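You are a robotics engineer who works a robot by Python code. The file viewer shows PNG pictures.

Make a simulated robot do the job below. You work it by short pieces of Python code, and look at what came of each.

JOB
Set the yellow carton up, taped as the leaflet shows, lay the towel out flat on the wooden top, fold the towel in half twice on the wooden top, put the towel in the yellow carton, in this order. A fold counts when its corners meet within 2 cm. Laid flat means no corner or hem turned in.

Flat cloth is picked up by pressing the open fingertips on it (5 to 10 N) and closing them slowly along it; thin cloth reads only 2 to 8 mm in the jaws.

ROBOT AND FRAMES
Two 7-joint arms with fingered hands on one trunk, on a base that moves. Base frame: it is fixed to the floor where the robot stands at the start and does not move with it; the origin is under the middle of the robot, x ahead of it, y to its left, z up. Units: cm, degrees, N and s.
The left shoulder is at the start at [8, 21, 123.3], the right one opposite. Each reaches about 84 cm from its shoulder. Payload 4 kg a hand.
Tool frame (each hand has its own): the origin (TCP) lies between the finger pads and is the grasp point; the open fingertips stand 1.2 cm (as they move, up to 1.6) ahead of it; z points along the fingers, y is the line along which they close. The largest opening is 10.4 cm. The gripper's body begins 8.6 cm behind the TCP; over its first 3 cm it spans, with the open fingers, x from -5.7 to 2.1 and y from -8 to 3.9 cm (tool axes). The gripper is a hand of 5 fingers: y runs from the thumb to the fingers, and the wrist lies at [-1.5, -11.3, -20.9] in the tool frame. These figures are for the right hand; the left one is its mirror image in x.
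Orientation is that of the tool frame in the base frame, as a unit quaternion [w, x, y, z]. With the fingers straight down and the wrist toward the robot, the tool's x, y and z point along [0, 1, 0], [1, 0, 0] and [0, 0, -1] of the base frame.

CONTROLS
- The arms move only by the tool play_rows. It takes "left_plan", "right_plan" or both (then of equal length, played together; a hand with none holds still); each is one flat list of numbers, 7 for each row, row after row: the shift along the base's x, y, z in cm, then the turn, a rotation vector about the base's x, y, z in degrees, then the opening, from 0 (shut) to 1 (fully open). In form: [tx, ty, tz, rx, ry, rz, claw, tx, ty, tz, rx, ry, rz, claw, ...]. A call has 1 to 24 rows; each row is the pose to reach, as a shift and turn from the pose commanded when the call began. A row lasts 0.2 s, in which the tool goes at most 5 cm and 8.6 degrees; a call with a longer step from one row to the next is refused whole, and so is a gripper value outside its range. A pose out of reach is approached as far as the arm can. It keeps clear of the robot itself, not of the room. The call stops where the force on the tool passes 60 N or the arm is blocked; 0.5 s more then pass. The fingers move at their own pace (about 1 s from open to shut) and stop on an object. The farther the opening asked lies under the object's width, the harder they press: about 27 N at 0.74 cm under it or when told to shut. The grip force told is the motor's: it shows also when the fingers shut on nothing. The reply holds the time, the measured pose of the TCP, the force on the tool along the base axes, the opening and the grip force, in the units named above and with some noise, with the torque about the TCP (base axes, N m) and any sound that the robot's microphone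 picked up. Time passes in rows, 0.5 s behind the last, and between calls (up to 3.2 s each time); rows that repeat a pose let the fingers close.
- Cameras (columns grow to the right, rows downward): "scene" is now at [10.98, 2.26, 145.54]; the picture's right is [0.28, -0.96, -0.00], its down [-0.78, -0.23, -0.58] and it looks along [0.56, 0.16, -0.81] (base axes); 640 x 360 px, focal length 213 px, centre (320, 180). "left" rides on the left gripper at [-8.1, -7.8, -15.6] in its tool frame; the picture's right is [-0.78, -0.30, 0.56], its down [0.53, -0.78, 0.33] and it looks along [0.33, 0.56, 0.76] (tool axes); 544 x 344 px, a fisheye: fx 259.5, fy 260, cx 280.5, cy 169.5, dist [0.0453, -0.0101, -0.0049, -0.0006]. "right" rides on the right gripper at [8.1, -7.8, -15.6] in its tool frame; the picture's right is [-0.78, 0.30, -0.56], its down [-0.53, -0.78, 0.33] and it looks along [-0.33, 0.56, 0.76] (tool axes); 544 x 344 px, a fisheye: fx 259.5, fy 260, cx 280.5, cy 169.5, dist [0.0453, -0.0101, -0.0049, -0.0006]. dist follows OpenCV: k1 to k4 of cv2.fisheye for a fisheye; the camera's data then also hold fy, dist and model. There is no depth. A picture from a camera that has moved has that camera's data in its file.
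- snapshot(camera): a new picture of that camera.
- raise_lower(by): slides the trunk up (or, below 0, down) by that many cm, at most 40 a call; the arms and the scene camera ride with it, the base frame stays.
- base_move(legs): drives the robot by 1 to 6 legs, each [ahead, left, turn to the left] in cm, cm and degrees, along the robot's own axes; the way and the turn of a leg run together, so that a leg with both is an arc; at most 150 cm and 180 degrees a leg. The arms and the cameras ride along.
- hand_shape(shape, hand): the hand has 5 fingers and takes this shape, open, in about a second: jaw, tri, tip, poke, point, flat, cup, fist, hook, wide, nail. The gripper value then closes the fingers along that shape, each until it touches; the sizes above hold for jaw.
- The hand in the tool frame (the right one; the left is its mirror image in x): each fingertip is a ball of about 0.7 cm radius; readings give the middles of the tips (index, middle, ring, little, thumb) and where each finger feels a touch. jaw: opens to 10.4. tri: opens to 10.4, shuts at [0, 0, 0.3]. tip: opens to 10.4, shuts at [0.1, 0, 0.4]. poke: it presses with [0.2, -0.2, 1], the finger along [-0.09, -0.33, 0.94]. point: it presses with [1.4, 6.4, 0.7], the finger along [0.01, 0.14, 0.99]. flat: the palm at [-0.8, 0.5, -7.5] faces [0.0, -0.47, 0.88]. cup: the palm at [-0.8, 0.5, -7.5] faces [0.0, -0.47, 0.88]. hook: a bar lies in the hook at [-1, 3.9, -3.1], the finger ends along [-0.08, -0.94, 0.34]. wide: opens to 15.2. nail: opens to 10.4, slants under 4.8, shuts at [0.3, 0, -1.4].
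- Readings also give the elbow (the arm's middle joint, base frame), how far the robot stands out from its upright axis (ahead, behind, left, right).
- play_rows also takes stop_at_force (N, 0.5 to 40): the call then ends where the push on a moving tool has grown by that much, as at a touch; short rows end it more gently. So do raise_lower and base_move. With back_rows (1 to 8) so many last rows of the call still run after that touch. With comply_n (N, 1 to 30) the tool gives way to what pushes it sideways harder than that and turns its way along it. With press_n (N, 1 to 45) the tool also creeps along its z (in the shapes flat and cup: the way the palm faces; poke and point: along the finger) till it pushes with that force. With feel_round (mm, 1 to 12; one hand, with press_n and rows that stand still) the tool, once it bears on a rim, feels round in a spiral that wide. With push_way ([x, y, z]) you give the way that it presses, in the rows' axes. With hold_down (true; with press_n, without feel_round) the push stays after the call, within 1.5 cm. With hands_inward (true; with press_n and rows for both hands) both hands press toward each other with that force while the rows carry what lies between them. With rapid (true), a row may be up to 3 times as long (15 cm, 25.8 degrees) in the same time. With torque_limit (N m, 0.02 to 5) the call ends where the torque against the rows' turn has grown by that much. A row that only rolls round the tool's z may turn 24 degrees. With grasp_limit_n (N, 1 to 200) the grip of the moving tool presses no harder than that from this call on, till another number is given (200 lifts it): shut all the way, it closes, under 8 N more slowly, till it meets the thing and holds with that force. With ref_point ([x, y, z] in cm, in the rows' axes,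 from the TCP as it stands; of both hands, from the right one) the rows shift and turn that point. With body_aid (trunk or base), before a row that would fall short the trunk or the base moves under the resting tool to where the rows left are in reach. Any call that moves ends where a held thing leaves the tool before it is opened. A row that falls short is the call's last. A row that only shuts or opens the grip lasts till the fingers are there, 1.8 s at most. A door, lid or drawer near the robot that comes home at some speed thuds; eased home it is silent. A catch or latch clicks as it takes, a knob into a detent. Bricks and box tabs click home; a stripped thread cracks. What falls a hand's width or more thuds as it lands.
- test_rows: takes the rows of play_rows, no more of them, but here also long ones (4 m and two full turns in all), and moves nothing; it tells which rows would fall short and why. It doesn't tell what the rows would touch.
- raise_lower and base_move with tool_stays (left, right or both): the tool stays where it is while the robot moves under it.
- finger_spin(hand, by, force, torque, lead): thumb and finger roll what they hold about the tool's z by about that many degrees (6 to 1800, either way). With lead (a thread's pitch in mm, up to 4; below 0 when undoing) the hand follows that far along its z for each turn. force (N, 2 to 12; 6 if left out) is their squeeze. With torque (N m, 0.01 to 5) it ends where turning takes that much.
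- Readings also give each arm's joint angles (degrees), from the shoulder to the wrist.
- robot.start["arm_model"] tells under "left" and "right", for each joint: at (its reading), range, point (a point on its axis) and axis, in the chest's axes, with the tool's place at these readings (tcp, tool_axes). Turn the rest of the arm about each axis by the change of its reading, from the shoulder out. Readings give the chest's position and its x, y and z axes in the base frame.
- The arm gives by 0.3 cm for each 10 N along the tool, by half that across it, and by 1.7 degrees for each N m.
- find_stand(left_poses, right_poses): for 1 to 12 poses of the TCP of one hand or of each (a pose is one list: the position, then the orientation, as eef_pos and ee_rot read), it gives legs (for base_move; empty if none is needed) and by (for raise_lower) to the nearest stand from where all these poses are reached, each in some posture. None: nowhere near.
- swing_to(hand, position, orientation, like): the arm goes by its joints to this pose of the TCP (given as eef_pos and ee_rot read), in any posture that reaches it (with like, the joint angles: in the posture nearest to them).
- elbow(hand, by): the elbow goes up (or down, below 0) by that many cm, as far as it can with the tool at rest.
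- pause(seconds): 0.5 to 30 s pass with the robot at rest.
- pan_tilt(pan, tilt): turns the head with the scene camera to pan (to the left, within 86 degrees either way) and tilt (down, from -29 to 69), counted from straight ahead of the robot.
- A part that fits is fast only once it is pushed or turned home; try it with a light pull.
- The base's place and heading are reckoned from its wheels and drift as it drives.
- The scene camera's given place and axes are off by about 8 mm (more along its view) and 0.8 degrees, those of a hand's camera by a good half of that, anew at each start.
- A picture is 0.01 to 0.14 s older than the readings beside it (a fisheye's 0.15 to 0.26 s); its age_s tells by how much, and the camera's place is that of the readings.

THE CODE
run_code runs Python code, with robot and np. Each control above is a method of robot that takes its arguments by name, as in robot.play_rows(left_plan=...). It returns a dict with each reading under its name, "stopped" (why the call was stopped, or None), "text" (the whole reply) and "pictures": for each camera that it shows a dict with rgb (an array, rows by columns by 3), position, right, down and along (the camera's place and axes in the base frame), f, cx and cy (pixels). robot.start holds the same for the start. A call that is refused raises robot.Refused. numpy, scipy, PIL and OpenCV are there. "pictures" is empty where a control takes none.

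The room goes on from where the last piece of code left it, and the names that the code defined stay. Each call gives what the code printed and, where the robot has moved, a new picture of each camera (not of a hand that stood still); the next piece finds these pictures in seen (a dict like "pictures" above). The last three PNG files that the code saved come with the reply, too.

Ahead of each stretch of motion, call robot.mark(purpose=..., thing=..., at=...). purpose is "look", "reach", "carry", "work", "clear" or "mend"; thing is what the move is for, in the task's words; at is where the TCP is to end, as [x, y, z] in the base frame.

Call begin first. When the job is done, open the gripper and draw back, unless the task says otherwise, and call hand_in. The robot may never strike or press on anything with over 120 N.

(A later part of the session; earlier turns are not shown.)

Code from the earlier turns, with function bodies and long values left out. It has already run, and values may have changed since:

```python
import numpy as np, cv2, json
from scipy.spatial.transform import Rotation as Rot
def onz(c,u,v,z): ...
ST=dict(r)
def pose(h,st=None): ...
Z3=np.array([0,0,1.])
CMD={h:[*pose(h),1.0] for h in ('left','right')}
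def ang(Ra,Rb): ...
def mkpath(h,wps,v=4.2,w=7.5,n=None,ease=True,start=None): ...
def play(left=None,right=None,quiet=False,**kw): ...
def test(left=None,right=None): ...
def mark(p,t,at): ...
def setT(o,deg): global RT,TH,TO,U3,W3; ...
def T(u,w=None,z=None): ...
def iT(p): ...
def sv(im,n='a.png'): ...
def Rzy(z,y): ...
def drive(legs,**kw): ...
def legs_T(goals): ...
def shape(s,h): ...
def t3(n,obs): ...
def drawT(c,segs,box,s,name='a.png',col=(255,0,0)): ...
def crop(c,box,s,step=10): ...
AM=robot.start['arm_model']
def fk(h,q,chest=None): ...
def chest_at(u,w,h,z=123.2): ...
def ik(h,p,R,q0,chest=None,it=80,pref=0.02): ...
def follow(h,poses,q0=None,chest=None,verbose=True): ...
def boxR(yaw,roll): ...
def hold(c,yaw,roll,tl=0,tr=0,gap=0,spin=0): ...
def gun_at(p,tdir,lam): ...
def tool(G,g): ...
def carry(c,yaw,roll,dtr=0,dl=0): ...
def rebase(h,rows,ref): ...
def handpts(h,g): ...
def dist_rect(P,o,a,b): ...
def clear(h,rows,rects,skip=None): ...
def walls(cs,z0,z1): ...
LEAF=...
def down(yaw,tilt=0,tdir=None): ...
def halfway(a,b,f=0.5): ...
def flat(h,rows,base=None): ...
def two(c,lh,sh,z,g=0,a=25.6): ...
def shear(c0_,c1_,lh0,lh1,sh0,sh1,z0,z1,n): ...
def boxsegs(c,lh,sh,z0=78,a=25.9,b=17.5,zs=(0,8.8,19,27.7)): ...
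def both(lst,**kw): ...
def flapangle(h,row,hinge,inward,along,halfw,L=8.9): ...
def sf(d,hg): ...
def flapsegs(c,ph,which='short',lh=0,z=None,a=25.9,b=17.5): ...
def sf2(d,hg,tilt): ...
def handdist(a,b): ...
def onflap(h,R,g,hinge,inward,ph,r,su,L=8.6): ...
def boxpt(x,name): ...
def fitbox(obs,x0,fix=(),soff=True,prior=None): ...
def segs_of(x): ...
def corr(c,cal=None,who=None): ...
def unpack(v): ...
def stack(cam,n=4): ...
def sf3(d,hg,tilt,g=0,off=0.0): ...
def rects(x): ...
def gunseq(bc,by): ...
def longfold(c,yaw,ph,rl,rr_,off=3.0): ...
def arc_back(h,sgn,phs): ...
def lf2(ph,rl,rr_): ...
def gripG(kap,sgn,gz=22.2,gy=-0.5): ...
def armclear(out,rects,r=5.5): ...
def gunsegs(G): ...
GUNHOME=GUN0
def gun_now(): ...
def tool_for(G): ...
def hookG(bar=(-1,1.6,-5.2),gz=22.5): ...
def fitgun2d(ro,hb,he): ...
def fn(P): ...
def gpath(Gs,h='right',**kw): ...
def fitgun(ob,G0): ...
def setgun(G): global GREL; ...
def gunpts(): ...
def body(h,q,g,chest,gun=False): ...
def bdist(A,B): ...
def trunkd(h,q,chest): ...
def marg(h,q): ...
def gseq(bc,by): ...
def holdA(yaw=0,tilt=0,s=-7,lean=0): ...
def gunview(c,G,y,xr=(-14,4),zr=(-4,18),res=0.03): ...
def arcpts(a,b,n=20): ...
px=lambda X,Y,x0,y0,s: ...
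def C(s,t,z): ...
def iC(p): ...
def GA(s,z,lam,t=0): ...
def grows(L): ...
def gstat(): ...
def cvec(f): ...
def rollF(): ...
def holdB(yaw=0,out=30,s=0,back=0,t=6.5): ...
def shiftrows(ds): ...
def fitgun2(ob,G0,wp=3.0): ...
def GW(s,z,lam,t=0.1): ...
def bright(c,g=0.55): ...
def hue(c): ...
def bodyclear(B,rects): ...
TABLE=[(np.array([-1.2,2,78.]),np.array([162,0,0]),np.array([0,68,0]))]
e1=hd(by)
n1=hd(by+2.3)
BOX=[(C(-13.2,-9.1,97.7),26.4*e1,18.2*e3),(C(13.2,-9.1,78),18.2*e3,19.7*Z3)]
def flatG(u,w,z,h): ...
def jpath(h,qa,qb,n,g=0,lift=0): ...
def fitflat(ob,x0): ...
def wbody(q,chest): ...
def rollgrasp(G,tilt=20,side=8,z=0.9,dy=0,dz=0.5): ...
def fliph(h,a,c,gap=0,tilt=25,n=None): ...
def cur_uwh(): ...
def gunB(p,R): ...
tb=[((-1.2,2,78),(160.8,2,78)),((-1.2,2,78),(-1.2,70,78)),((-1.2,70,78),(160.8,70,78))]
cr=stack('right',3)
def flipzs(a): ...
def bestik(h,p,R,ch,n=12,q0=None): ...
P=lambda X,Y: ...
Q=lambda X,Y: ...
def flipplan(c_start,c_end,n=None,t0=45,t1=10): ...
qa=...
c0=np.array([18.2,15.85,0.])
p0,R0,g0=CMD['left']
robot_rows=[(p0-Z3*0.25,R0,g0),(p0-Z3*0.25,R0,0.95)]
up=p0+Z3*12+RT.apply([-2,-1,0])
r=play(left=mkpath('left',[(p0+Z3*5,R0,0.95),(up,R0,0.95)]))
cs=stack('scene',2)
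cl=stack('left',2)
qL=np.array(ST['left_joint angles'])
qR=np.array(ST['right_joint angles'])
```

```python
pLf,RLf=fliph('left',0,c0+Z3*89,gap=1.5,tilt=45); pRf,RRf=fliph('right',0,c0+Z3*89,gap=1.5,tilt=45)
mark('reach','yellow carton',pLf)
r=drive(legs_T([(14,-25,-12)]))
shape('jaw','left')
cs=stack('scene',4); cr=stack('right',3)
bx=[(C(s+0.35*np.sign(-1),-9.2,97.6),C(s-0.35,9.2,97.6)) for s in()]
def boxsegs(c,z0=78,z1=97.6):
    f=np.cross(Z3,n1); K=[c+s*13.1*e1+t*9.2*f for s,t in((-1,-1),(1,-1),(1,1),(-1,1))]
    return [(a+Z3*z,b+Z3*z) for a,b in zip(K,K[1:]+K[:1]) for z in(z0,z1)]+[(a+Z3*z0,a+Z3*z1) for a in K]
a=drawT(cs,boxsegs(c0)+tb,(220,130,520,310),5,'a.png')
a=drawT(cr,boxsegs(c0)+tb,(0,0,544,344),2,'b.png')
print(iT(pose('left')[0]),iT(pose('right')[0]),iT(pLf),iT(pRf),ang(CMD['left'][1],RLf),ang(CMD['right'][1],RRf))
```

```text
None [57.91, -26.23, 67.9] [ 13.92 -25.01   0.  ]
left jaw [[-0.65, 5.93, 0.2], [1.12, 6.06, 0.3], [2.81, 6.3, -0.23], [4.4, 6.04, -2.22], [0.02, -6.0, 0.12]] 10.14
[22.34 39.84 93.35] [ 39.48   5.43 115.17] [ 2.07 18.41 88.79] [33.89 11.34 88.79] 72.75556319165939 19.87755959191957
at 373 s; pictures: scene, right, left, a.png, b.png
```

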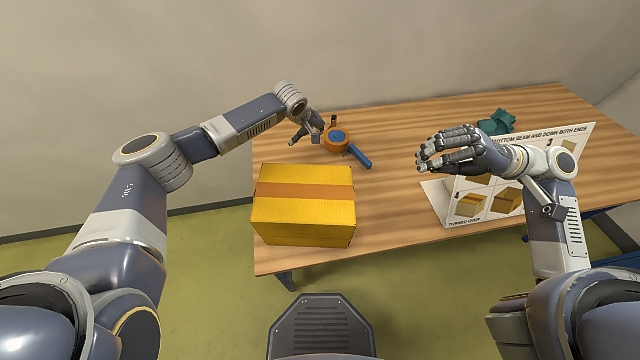

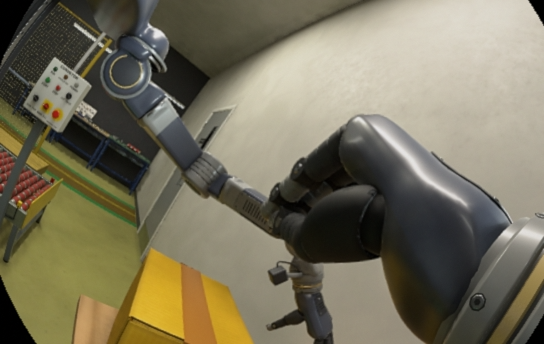

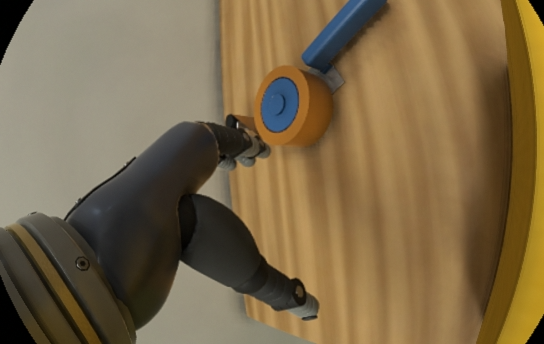

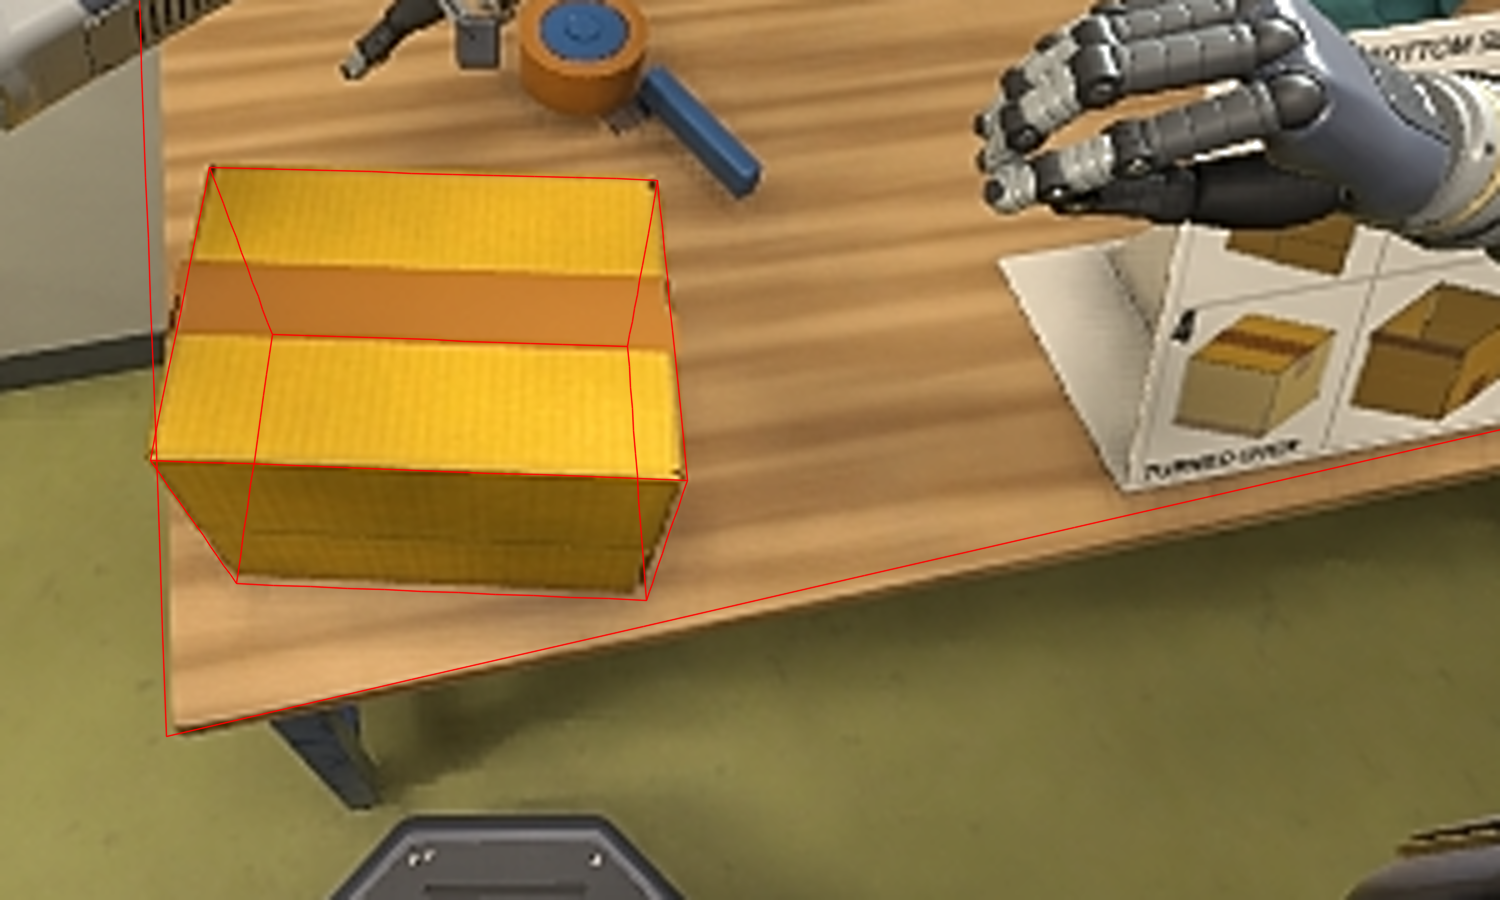

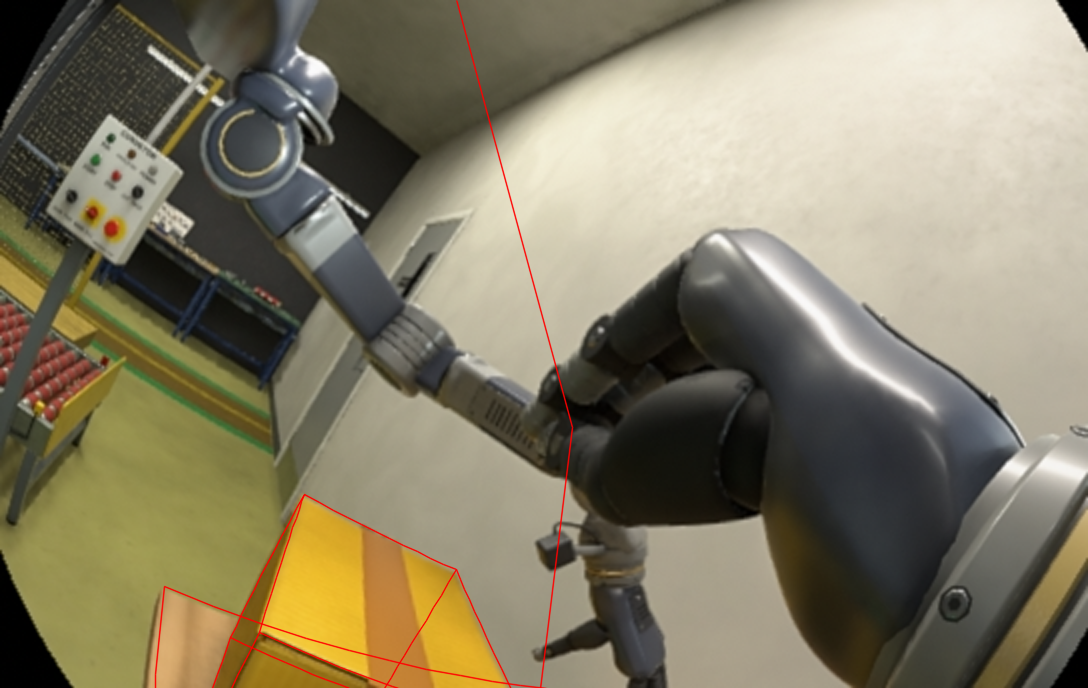

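```python
f1=np.cross(Z3,n1)
def boxrects(c,z0=78,z1=97.7):
    K=[c+s*13.2*e1+t*9.2*f1 for s,t in((-1,-1),(1,-1),(1,1),(-1,1))]
    return [(a+Z3*z0,b-a,Z3*(z1-z0)) for a,b in zip(K,K[1:]+K[:1])]+[(K[0]+Z3*z1,K[1]-K[0],K[3]-K[0])]
BOX=boxrects(c0)
LEAF=[(np.array([62.0,3.3,78]),np.array([42,0,0.]),np.array([0,14,27.5])),(np.array([62.0,22.5,78]),np.array([42,0,0.]),np.array([0,-6,24.]))]
T0,T1=40,10
pLf,RLf=fliph('left',0,c0+Z3*89.3,gap=1.0,tilt=T0); pRf,RRf=fliph('right',0,c0+Z3*89.3,gap=1.0,tilt=T0)
def spline(h,wps,n,start=None):
    """smooth path through (p,R,g) waypoints with n rows, eased"""
    from scipy.interpolate import CubicSpline, PchipInterpolator
    from scipy.spatial.transform import RotationSpline
    K=[list(start or CMD[h])]+[list(w) for w in wps]
    d=[max(np.linalg.norm(b[0]-a[0])/4.2,ang(a[1],b[1])/7.5,0.05) for a,b in zip(K,K[1:])]; s=np.concatenate([[0],np.cumsum(d)])
    cp=CubicSpline(s,np.array([k[0] for k in K]),bc_type='natural'); gp=PchipInterpolator(s,[k[2] for k in K])
    rs=RotationSpline(s,Rot.concatenate([k[1] for k in K]))
    wt=np.ones(n); wt[0]=0.55; wt[-1]=0.4; wt[-2]=0.8; ts=np.cumsum(wt)/wt.sum()*s[-1]
    rows=[(cp(t),rs(t),float(np.clip(gp(t),0,1))) for t in ts]
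    al=[K[0]]+rows; print(h,'max step',max(np.linalg.norm(b[0]-a[0]) for a,b in zip(al,al[1:])).round(1),round(max(ang(a[1],b[1]) for a,b in zip(al,al[1:])),1))
    return rows
def slerp(a,b,f): return Rot.from_rotvec((b*a.inv()).as_rotvec()*f)*a
Rl0=CMD['left'][1]; Rr0=CMD['right'][1]
rl=spline('left',[(T(6,37,96),slerp(Rl0,RLf,0.45),0.2),(T(-1.5,26,93),slerp(Rl0,RLf,0.85),0),(pLf,RLf,0)],14)
rr=spline('right',[(T(35.5,4.5,103),slerp(Rr0,RRf,0.6),0),(T(33.8,7,93),RRf,0),(pRf,RRf,0)],14)
def chk(h,rows,q0=None,sets=None,ch=None,step=1):
    o=follow(h,[r_[:2] for r_ in rows[::step]],q0,ch,verbose=False)
    print(h,'ep',max(x[1] for x in o).round(1),'marg',[round(marg(h,x[0])) for x in o],'q',o[-1][0].round(0))
    for nm,rc in (sets or {'box':BOX,'leaf':LEAF,'tab':TABLE}).items(): print('   ',nm,[float(bodyclear(body(h,x[0],r_[2],ch),rc)) for x,r_ in zip(o,rows[::step])])
    return o
ol=chk('left',rl); orr=chk('right',rr)
def flipstate(a,z,sh):
    return c0+sh+Z3*z, T0+(T1-T0)*a/180
AS=np.linspace(0,180,25)
def need(a):
    a=np.radians(a); return max(-(zz*np.cos(a)-tt*np.sin(a)) for tt,zz in((11,-11.3),(-11,-11.3),(9.3,8.4),(-9.3,8.4)))
print([round(78+need(a),1) for a in AS])
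t=test(left=rl,right=rr)
```

```text
left max step 3.5 7.0
right max step 2.4 1.7
left ep 0.0 marg [50, 53, 55, 57, 52, 46, 39, 31, 24, 18, 15, 13, 12, 11] q [  67.   35.  -65.   59.  116. -104. -104.]
    box [6.3, 7.2, 7.7, 7.6, 7.8, 7.3, 5.9, 5.8, 6.6, 7.0, 6.0, 4.1, 2.1, 1.0]
    leaf [39.9, 43.5, 46.8, 50.0, 53.1, 56.0, 58.6, 60.7, 62.1, 62.5, 61.8, 60.1, 58.4, 57.5]
    tab [13.8, 14.9, 15.8, 16.1, 16.3, 16.4, 16.2, 15.7, 15.1, 14.1, 12.8, 11.3, 10.1, 9.4]
right ep 0.0 marg [21, 22, 19, 17, 15, 14, 13, 12, 13, 14, 17, 19, 21, 22] q [ 68.  27. -71.  71. 112. -93. -99.]
    box [17.3, 15.2, 13.0, 10.9, 8.9, 7.0, 5.2, 3.8, 3.2, 2.7, 2.2, 1.7, 1.3, 1.0]
    leaf [12.1, 11.7, 11.2, 10.7, 10.2, 9.5, 8.8, 7.9, 6.9, 5.6, 4.1, 2.5, 1.3, 0.8]
    tab [26.5, 25.3, 24.1, 23.0, 21.9, 20.8, 19.5, 18.1, 16.6, 14.5, 12.7, 11.1, 10.0, 9.4]
[np.float64(89.3), np.float64(90.6), np.float64(91.8), np.float64(92.6), np.float64(93.3), np.float64(93.7), np.float64(93.8), np.float64(93.6), np.float64(93.2), np.float64(92.5), np.float64(91.5), np.float64(90.4), np.float64(89.0), np.float64(88.3), np.float64(89.2), np.float64(89.8), np.float64(90.3), np.float64(90.5), np.float64(90.5), np.float64(90.3), np.float64(89.9), np.float64(89.3), np.float64(88.5), np.float64(87.5), np.float64(86.4)]
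every row is in reach
left fingertips at the last pose, as now bent (base frame): [[57.6, 16.3, 93.5], [58.5, 17.8, 93.5], [58.9, 19.5, 94.1], [57.9, 21.6, 95.2], [50.7, 19.8, 84.4]]
right fingertips at the last pose, as now bent (base frame): [[82.6, 6.1, 89.2], [83.5, 7.6, 89.1], [84.2, 8.9, 89.4], [85.6, 10.1, 90.2], [83.4, 6.6, 89.1]]
at 373 s; pictures: scene
```

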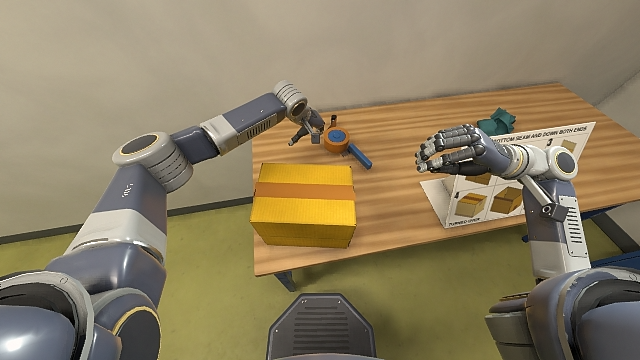

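```python
mark('reach','yellow carton',pRf)
pR1=pRf+RT.apply(-f1*2.5)+Z3*1.0
rr=spline('right',[(T(35.5,4.5,103),slerp(Rr0,RRf,0.6),0),(T(33.8,6,95),RRf,0),(pR1,RRf,0)],14)
r=play(left=rl,right=rr)
print(iT(r['left_elbow']),iT(r['right_elbow']),r['chest position'])
q=np.array(ST['right_joint angles']); print(bodyclear(body('right',q,0,None),LEAF), iT(fk('right',q)[2][5]), RT.inv().apply(fk('right',q)[3][5]))
cs=stack('scene',3)
a=drawT(cs,boxsegs(c0),(130,120,560,320),4,'a.png')
```

```text
right max step 2.1 1.9
  > left joints allow a turn about the tool's z of: [70.0, -260.0]
  > right joints allow a turn about the tool's z of: [120.0, -100.0]
left p [54.22 18.34 89.09] err [ 0.03 -0.04  0.07] rerr 0.2 F [-0.2, -0.2, 0.1] w 0.0 gf 26.9 q [68.8, 35.9, -68.2, 60.2, 117.9, -102.6, -103.6]
right p [82.32  4.   90.04] err [-0.08 -0.03  0.02] rerr 0.2 F [-0.5, -1.1, -0.8] w 0.0 gf 26.5 q [80.9, 29.2, -85.2, 78.6, 116.2, -89.7, -97.7]
[-20.56  -5.25  98.79] [ 50.51 -24.41  97.17] [57.8, -25.87, 123.37]
3.0 [55.9   5.24 94.9 ] [ 0.03 -0.14 -0.99]
at 377 s; pictures: scene, right, left, a.png
```

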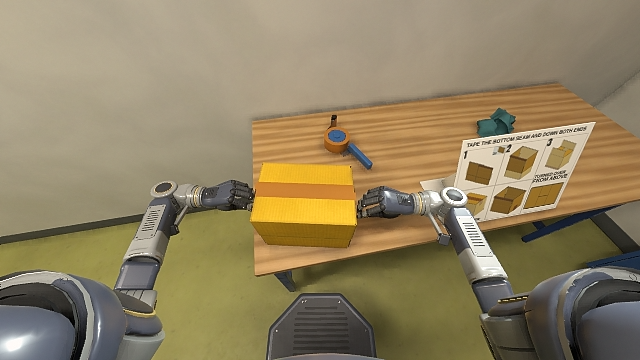

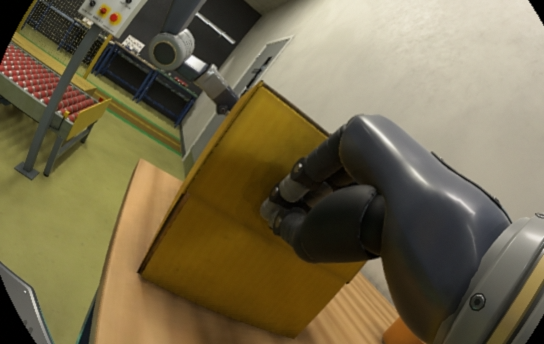

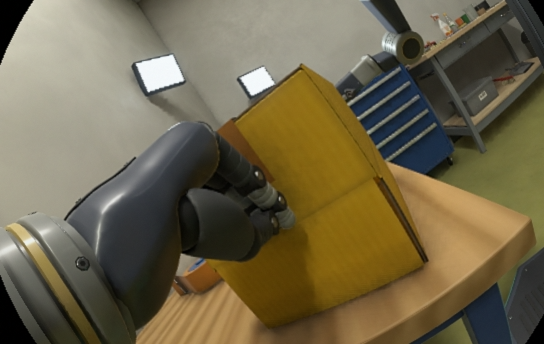

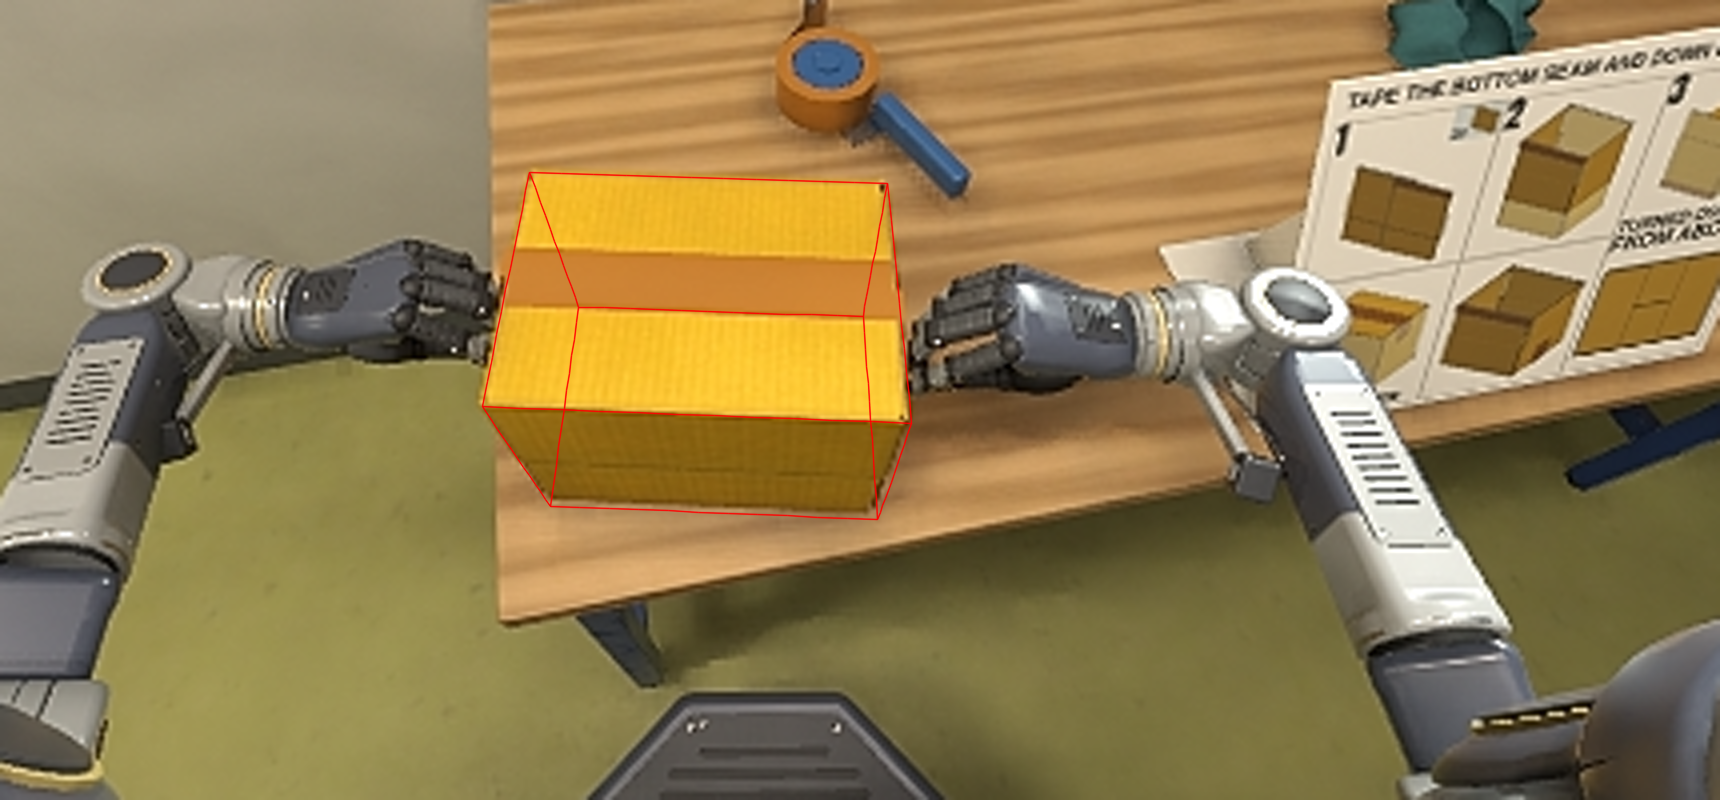

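```python
cl=stack('left',3); cr=stack('right',3)
def cross(p,s=0.6): return [(p-f1*s,p+f1*s),(p-Z3*s,p+Z3*s)]
S=boxsegs(c0)+boxsegs(c0,86.6,86.6)+cross(c0+n1*13.3+Z3*89.3)+cross(c0-n1*13.3+Z3*89.3)
a=drawT(cl,S,(190,50,450,340),3.5,None); b=drawT(cr,S,(120,50,380,340),3.5,None)
sv(np.hstack([a,b]),'a.png')
print(ST['left_fingertips'],ST['right_fingertips'])
for h in('left','right'):
    p,R=pose(h); print([ (iT(p+R.apply(x))-c0)@np.array([n1,f1,Z3]).T for x in ST[h+'_fingertips']])
```

```text
[[-0.46, -0.3, 0.18], [1.36, 0.37, 0.37], [2.74, 0.33, 0.1], [4.19, 0.59, -1.19], [0.44, 0.24, -0.07]] [[0.51, 0.47, 0.39], [-1.22, 0.35, 0.3], [-2.72, 0.36, -0.01], [-4.29, 0.53, -1.2], [-0.19, 0.08, 0.11]]
[array([-15.79,  -1.48,  88.74]), array([-15.22,   0.34,  89.14]), array([-15.45,   1.72,  89.29]), array([-16.28,   3.16,  90.32]), array([-15.63,  -0.58,  89.32])]
[array([15.11, -4.07, 90.15]), array([15.26, -2.34, 90.12]), array([15.48, -0.84, 90.32]), array([16.28,  0.73, 91.22]), array([15.58, -3.37, 90.03])]
at 377 s; pictures: a.png
```

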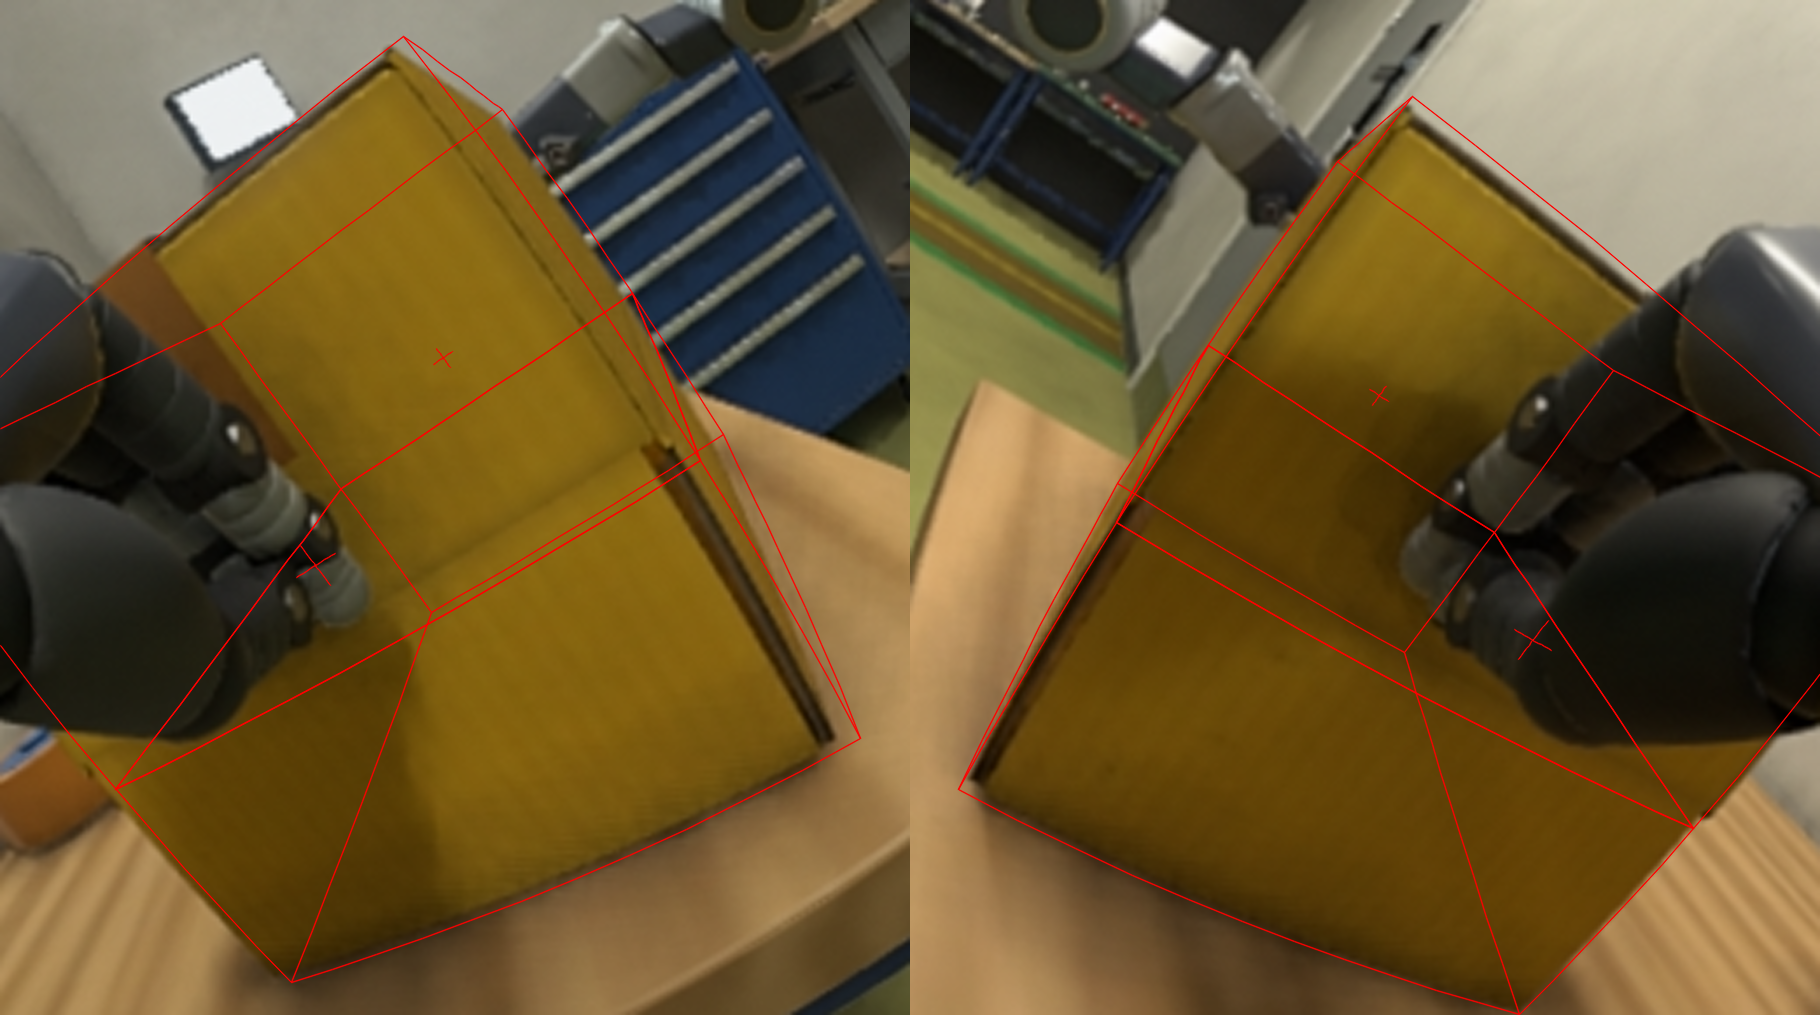

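```python
TIPF={'left':np.array([1.6,0.37,0.33]),'right':np.array([-0.4,0.4,0.35])}
def fl2(h,a,c,half,tilt,n=None):
    n=n1 if n is None else n; sg=1 if h=='right' else -1; f=np.cross(Z3,n)
    y=np.cos(np.radians(a))*Z3+np.sin(np.radians(a))*f; zi=-sg*n; t=np.radians(tilt)
    R=Rzy(zi*np.cos(t)-y*np.sin(t),y*np.cos(t)+zi*np.sin(t))
    return T(c+sg*n*half-R.apply(TIPF[h])),RT*R
ca=c0+Z3*90.3-f1*0.1
tg={h:fl2(h,0,ca,13.2+0.7+0.25,T0) for h in('left','right')}
mark('reach','yellow carton',tg['right'][0])
r=play(left=mkpath('left',[(*tg['left'],0)],n=3),right=mkpath('right',[(*tg['right'],0)],n=3))
print(r.get('left_touch'),r.get('right_touch'))
mark('work','yellow carton',tg['right'][0])
r=play(left=[tuple(CMD['left'])]*6,right=[tuple(CMD['right'])]*6,hands_inward=True,press_n=9)
print(r['text'][:1500])
def tipsC():
    for h in('left','right'):
        p,R=pose(h); print(h,[((iT(p+R.apply(x))-c0)@np.array([n1,f1,Z3]).T).round(2).tolist() for x in ST[h+'_fingertips']])
tipsC()
```

```text
> left_touch: [-, [1.52, 2.2, -0.11], -, -, -]
  > right_touch: [-, [-1.39, 2.23, -0.08], -, -, -]
  > left joints allow a turn about the tool's z of: [80.0, -250.0]
  > right joints allow a turn about the tool's z of: [70.0, -100.0]
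left p [54.88 17.23 90.48] err [-0.09 -0.07  0.25] rerr 0.4 F [-2.6, 1.3, -1.0] w 0.0 gf 27.1 q [72.1, 33.7, -68.9, 66.3, 116.6, -101.8, -99.8]
right p [82.66  7.21 90.18] err [ 0.13 -0.02 -0.04] rerr 0.3 F [3.0, -1.2, -1.3] w 0.0 gf 27.2 q [70.1, 32.5, -80.1, 73.5, 119.7, -86.2, -98.6]
[None, [1.52, 2.2, -0.11], None, None, None] [None, [-1.39, 2.23, -0.08], None, None, None]
  > left_mean force: [-6.88, 2.4, -0.43]
  > left_touch: [-, [1.17, 2.27, -0.05], -, -, -]
  > right_mean force: [6.95, -2.85, -0.1]
  > right_touch: [-, [-1.23, 2.09, -0.02], -, -, -]
  > left joints allow a turn about the tool's z of: [80.0, -250.0]
  > right joints allow a turn about the tool's z of: [70.0, -100.0]
left p [54.92 17.3  90.39] err [0. 0. 0.] rerr 0.0 F [-8.7, 3.7, -0.6] w 0.0 gf 26.5 q [71.7, 33.6, -68.6, 66.1, 116.8, -101.8, -99.8]
right p [82.61  7.35 90.35] err [0. 0. 0.] rerr 0.0 F [8.5, -3.2, -0.4] w 0.0 gf 27.2 q [70.3, 32.2, -80.0, 73.8, 119.5, -86.0, -98.4]
t: 380.0
left_eef_pos: [54.92, 17.3, 90.39]
left_ee_rot: [0.352, 0.751, 0.505, 0.238]
left_contact_force: [-8.7, 3.7, -0.6]
left_mean force: [-6.88, 2.4, -0.43]
left_wrist_torque: [-0.09, -0.13, 0.1]
left_gripper_width: 0.0
left_grip_force: 26.5
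left_shape: jaw
left_fingertips: [[-0.46, -0.3, 0.18], [1.13, 0.29, 0.37], [2.74, 0.33, 0.1], [4.19, 0.59, -1.19], [0.32, 0.15, -0.04]]
left_touch: [-, [1.17, 2.27, -0.05], -, -, -]
left_joint angles: [71.7, 33.6, -68.6, 66.1, 116.8, -101.8, -99.8]
left_elbow: [27.87, -2.14, 98.27]
right_eef_pos: [82.61, 7.35, 90.35]
right_ee_rot: [-0.234, -0.502, 0.755, 0.351]
right_contact_force: [8.5, -3.2, -0.4]
right_mean force: [6.95, -2.85, -0.1]
right_wrist_torque: [0.03, 0.1, -0.07]
right_gripper_width: 0.0
right_grip_force: 27.2
right_shape: jaw
right_fingertips: [[0.64, 0.26, 0.41], [-1.29, 0.13, 0.19], [-2.72, 0.36, -0.01], [-4.29, 0.53, -1.2], [-0.19, 0.08, 0.11]]
right_touch: [-, [-1.23, 2.09, -0.02], -, -, -]
right_joint angles: [70.3, 32.2, -80.0, 73.8, 119.5, -86.0, -98.4]
right_elbow: [96.09, -29.21, 97.79]
left joints allow a turn about the tool's z of: [80.0, -250.0]
right joints allow a turn about the tool's z of: [70.0, -100.0]
trunk travel left (down, up): [-61.0, 23.0]
robot x, y, heading: [57.91, -26.23, 67.9]
stands out: [46.5, 27.0, 46.1, 42.9]
chest position: [57.81, -25.86, 123.41]
chest axes: [[0.3723, 0.9281, -0.0019], [-0.9281, 0.3723, -0.0002], [0.0005, 0.0019, 1.0]]
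head pan, tilt: [-0.1, 55.9]
left [[-14.74, -2.18, 90.04], [-14.23, -0.58, 90.38], [-14.42, 1.02, 90.59], [-15.25, 2.47, 91.61], [-14.63, -1.4, 90.53]]
right [[14.22, -0.99, 90.29], [14.48, 0.94, 90.33], [14.49, 2.37, 90.63], [15.3, 3.93, 91.52], [14.57, -0.16, 90.34]]
at 380 s; pictures: scene, right, left
```

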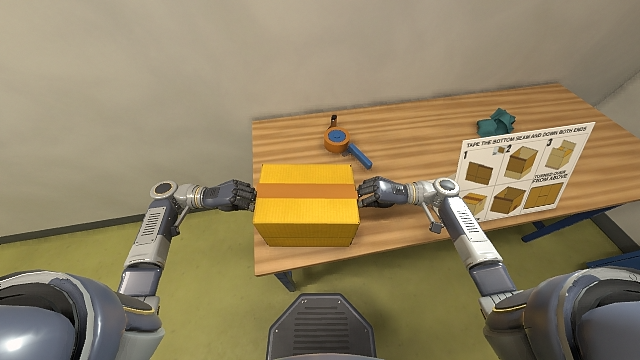

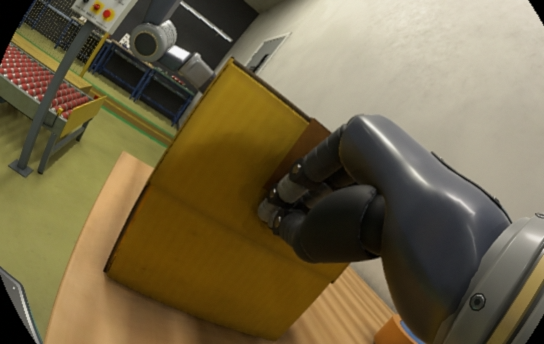

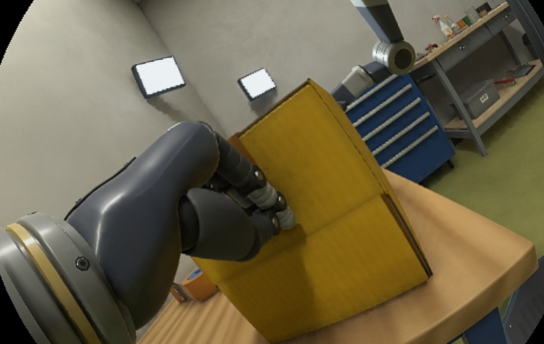

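```python
def axis_now():
    P={}
    for h in('left','right'):
        p,R=pose(h); P[h]=iT(p+R.apply(TIPF[h]))
    return (P['left']+P['right'])/2,np.linalg.norm(P['right']-P['left'])/2,(P['right']-P['left'])/np.linalg.norm(P['right']-P['left'])
cc,half,nn=axis_now(); print(cc,half,nn,n1)
def fliprows(states,start):
    out={}
    for h in('left','right'):
        CMD[h]=[*fl2(h,*start),0]
        out[h]=[(*fl2(h,*s),0) for s in states]
    return out
SH=-n1*2.0-f1*2.5
fr=np.array([0.1,0.3,0.55,0.8,0.95,1,1]); fz=np.array([0.15,0.4,0.65,0.85,0.97,1,1]); fs=np.array([0,0.1,0.35,0.65,0.9,1,1])
states=[(0,cc+Z3*5.5*z_+SH*s_,half-0.22*min(1,f*2.5),40-20*f) for f,z_,s_ in zip(fr,fz,fs)]
rows=fliprows(states,(0,cc,half,40))
chk('right',rows['right'],sets={'leaf':LEAF}); chk('left',rows['left'],sets={})
mark('work','yellow carton',rows['right'][-1][0])
r=play(**rows,hands_inward=True,press_n=10)
FS=states[-1]; tipsC(); print(axis_now(),FS)
```

```text
[18.18 15.82 90.45] 14.1937951733176 [ 0.98 -0.21 -0.  ] [ 0.98 -0.22  0.  ]
right ep 0.0 marg [27, 26, 23, 21, 20, 19, 19] q [ 71.  18. -69.  74. 124. -96. -97.]
    leaf [1.5, 1.7, 2.3, 3.1, 3.8, 4.1, 4.1]
left ep 0.0 marg [13, 11, 8, 6, 4, 3, 3] q [  74.   30.  -65.   62.  131. -112.  -97.]
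    box [-0.1, 0.0, 0.5, 1.1, 1.6, 1.8, 1.8]
    leaf [56.6, 56.7, 57.3, 58.1, 58.8, 59.0, 59.0]
    tab [11.6, 12.9, 14.2, 15.1, 15.6, 15.7, 15.7]
  > left joints allow a turn about the tool's z of: [60.0, -290.0]
  > right joints allow a turn about the tool's z of: [130.0, -90.0]
left p [52.49 15.61 95.81] err [0. 0. 0.] rerr 0.0 F [-8.7, 2.9, -0.7] w 0.0 gf 27.0 q [74.3, 28.9, -63.3, 62.9, 129.8, -112.7, -96.3]
right p [79.56  5.81 95.52] err [0. 0. 0.] rerr 0.0 F [9.7, -3.6, 0.0] w 0.0 gf 26.9 q [74.2, 21.8, -77.6, 74.5, 128.3, -93.7, -99.6]
left [[-16.22, -4.66, 95.47], [-15.93, -3.04, 95.98], [-16.1, -1.47, 96.09], [-17.23, -0.02, 96.78], [-16.28, -3.89, 95.97]]
right [[12.32, -3.51, 95.29], [12.11, -1.74, 95.64], [12.36, -0.22, 95.87], [13.43, 1.34, 96.45], [12.4, -2.64, 95.71]]
(array([15.76, 13.76, 95.91]), np.float64(13.935125015890433), array([ 0.98, -0.21, -0.01])) (0, array([15.68, 13.81, 95.95]), np.float64(13.9737951733176), np.float64(20.0))
at 382 s; pictures: scene, right, left
```

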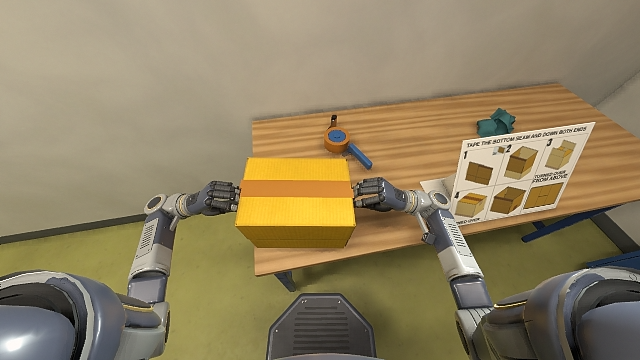

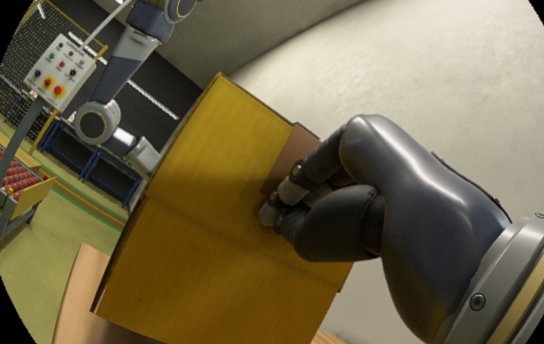

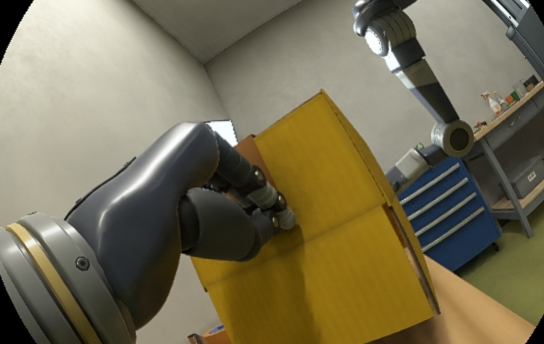

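```python
print(r['text'])
cl=stack('left',3); cr=stack('right',3); cs=stack('scene',3)
cb=FS[1]*[1,1,0]; dz=FS[1][2]-90.45
S=boxsegs(cb,78+dz,97.6+dz)+boxsegs(cb,86.6+dz,86.6+dz)
a=drawT(cl,S,(190,50,450,340),3.5,None); b=drawT(cr,S,(80,50,340,340),3.5,None)
sv(np.hstack([a,b]),'a.png')
a=drawT(cs,S,(170,140,430,260),7,'b.png')
```

```text
t: 382.2
left_eef_pos: [52.49, 15.61, 95.81]
left_ee_rot: [0.475, 0.68, 0.457, 0.321]
left_contact_force: [-8.7, 2.9, -0.7]
left_wrist_torque: [0.0, -0.04, 0.09]
left_gripper_width: 0.0
left_grip_force: 27.0
left_shape: jaw
left_fingertips: [[-0.46, -0.3, 0.18], [1.16, 0.28, 0.29], [2.74, 0.33, 0.1], [4.19, 0.59, -1.19], [0.32, 0.15, -0.04]]
left_joint angles: [74.3, 28.9, -63.3, 62.9, 129.8, -112.7, -96.3]
left_elbow: [29.08, -4.14, 97.05]
right_eef_pos: [79.56, 5.81, 95.52]
right_ee_rot: [-0.317, -0.456, 0.681, 0.478]
right_contact_force: [9.7, -3.6, 0.0]
right_wrist_torque: [-0.01, 0.03, 0.02]
right_gripper_width: 0.0
right_grip_force: 26.9
right_shape: jaw
right_fingertips: [[0.57, -0.16, 0.22], [-1.2, 0.23, 0.3], [-2.72, 0.36, -0.01], [-4.29, 0.53, -1.2], [-0.3, 0.2, 0.0]]
right_joint angles: [74.2, 21.8, -77.6, 74.5, 128.3, -93.7, -99.6]
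right_elbow: [90.97, -29.6, 95.46]
left joints allow a turn about the tool's z of: [60.0, -290.0]
right joints allow a turn about the tool's z of: [130.0, -90.0]
trunk travel left (down, up): [-61.0, 23.0]
robot x, y, heading: [57.91, -26.23, 67.9]
stands out: [44.0, 27.0, 48.9, 37.6]
chest position: [57.79, -25.86, 123.41]
chest axes: [[0.3723, 0.9281, -0.0019], [-0.9281, 0.3723, -0.0003], [0.0004, 0.0018, 1.0]]
head pan, tilt: [-0.1, 55.9]
at 386 s; pictures: a.png, b.png
```

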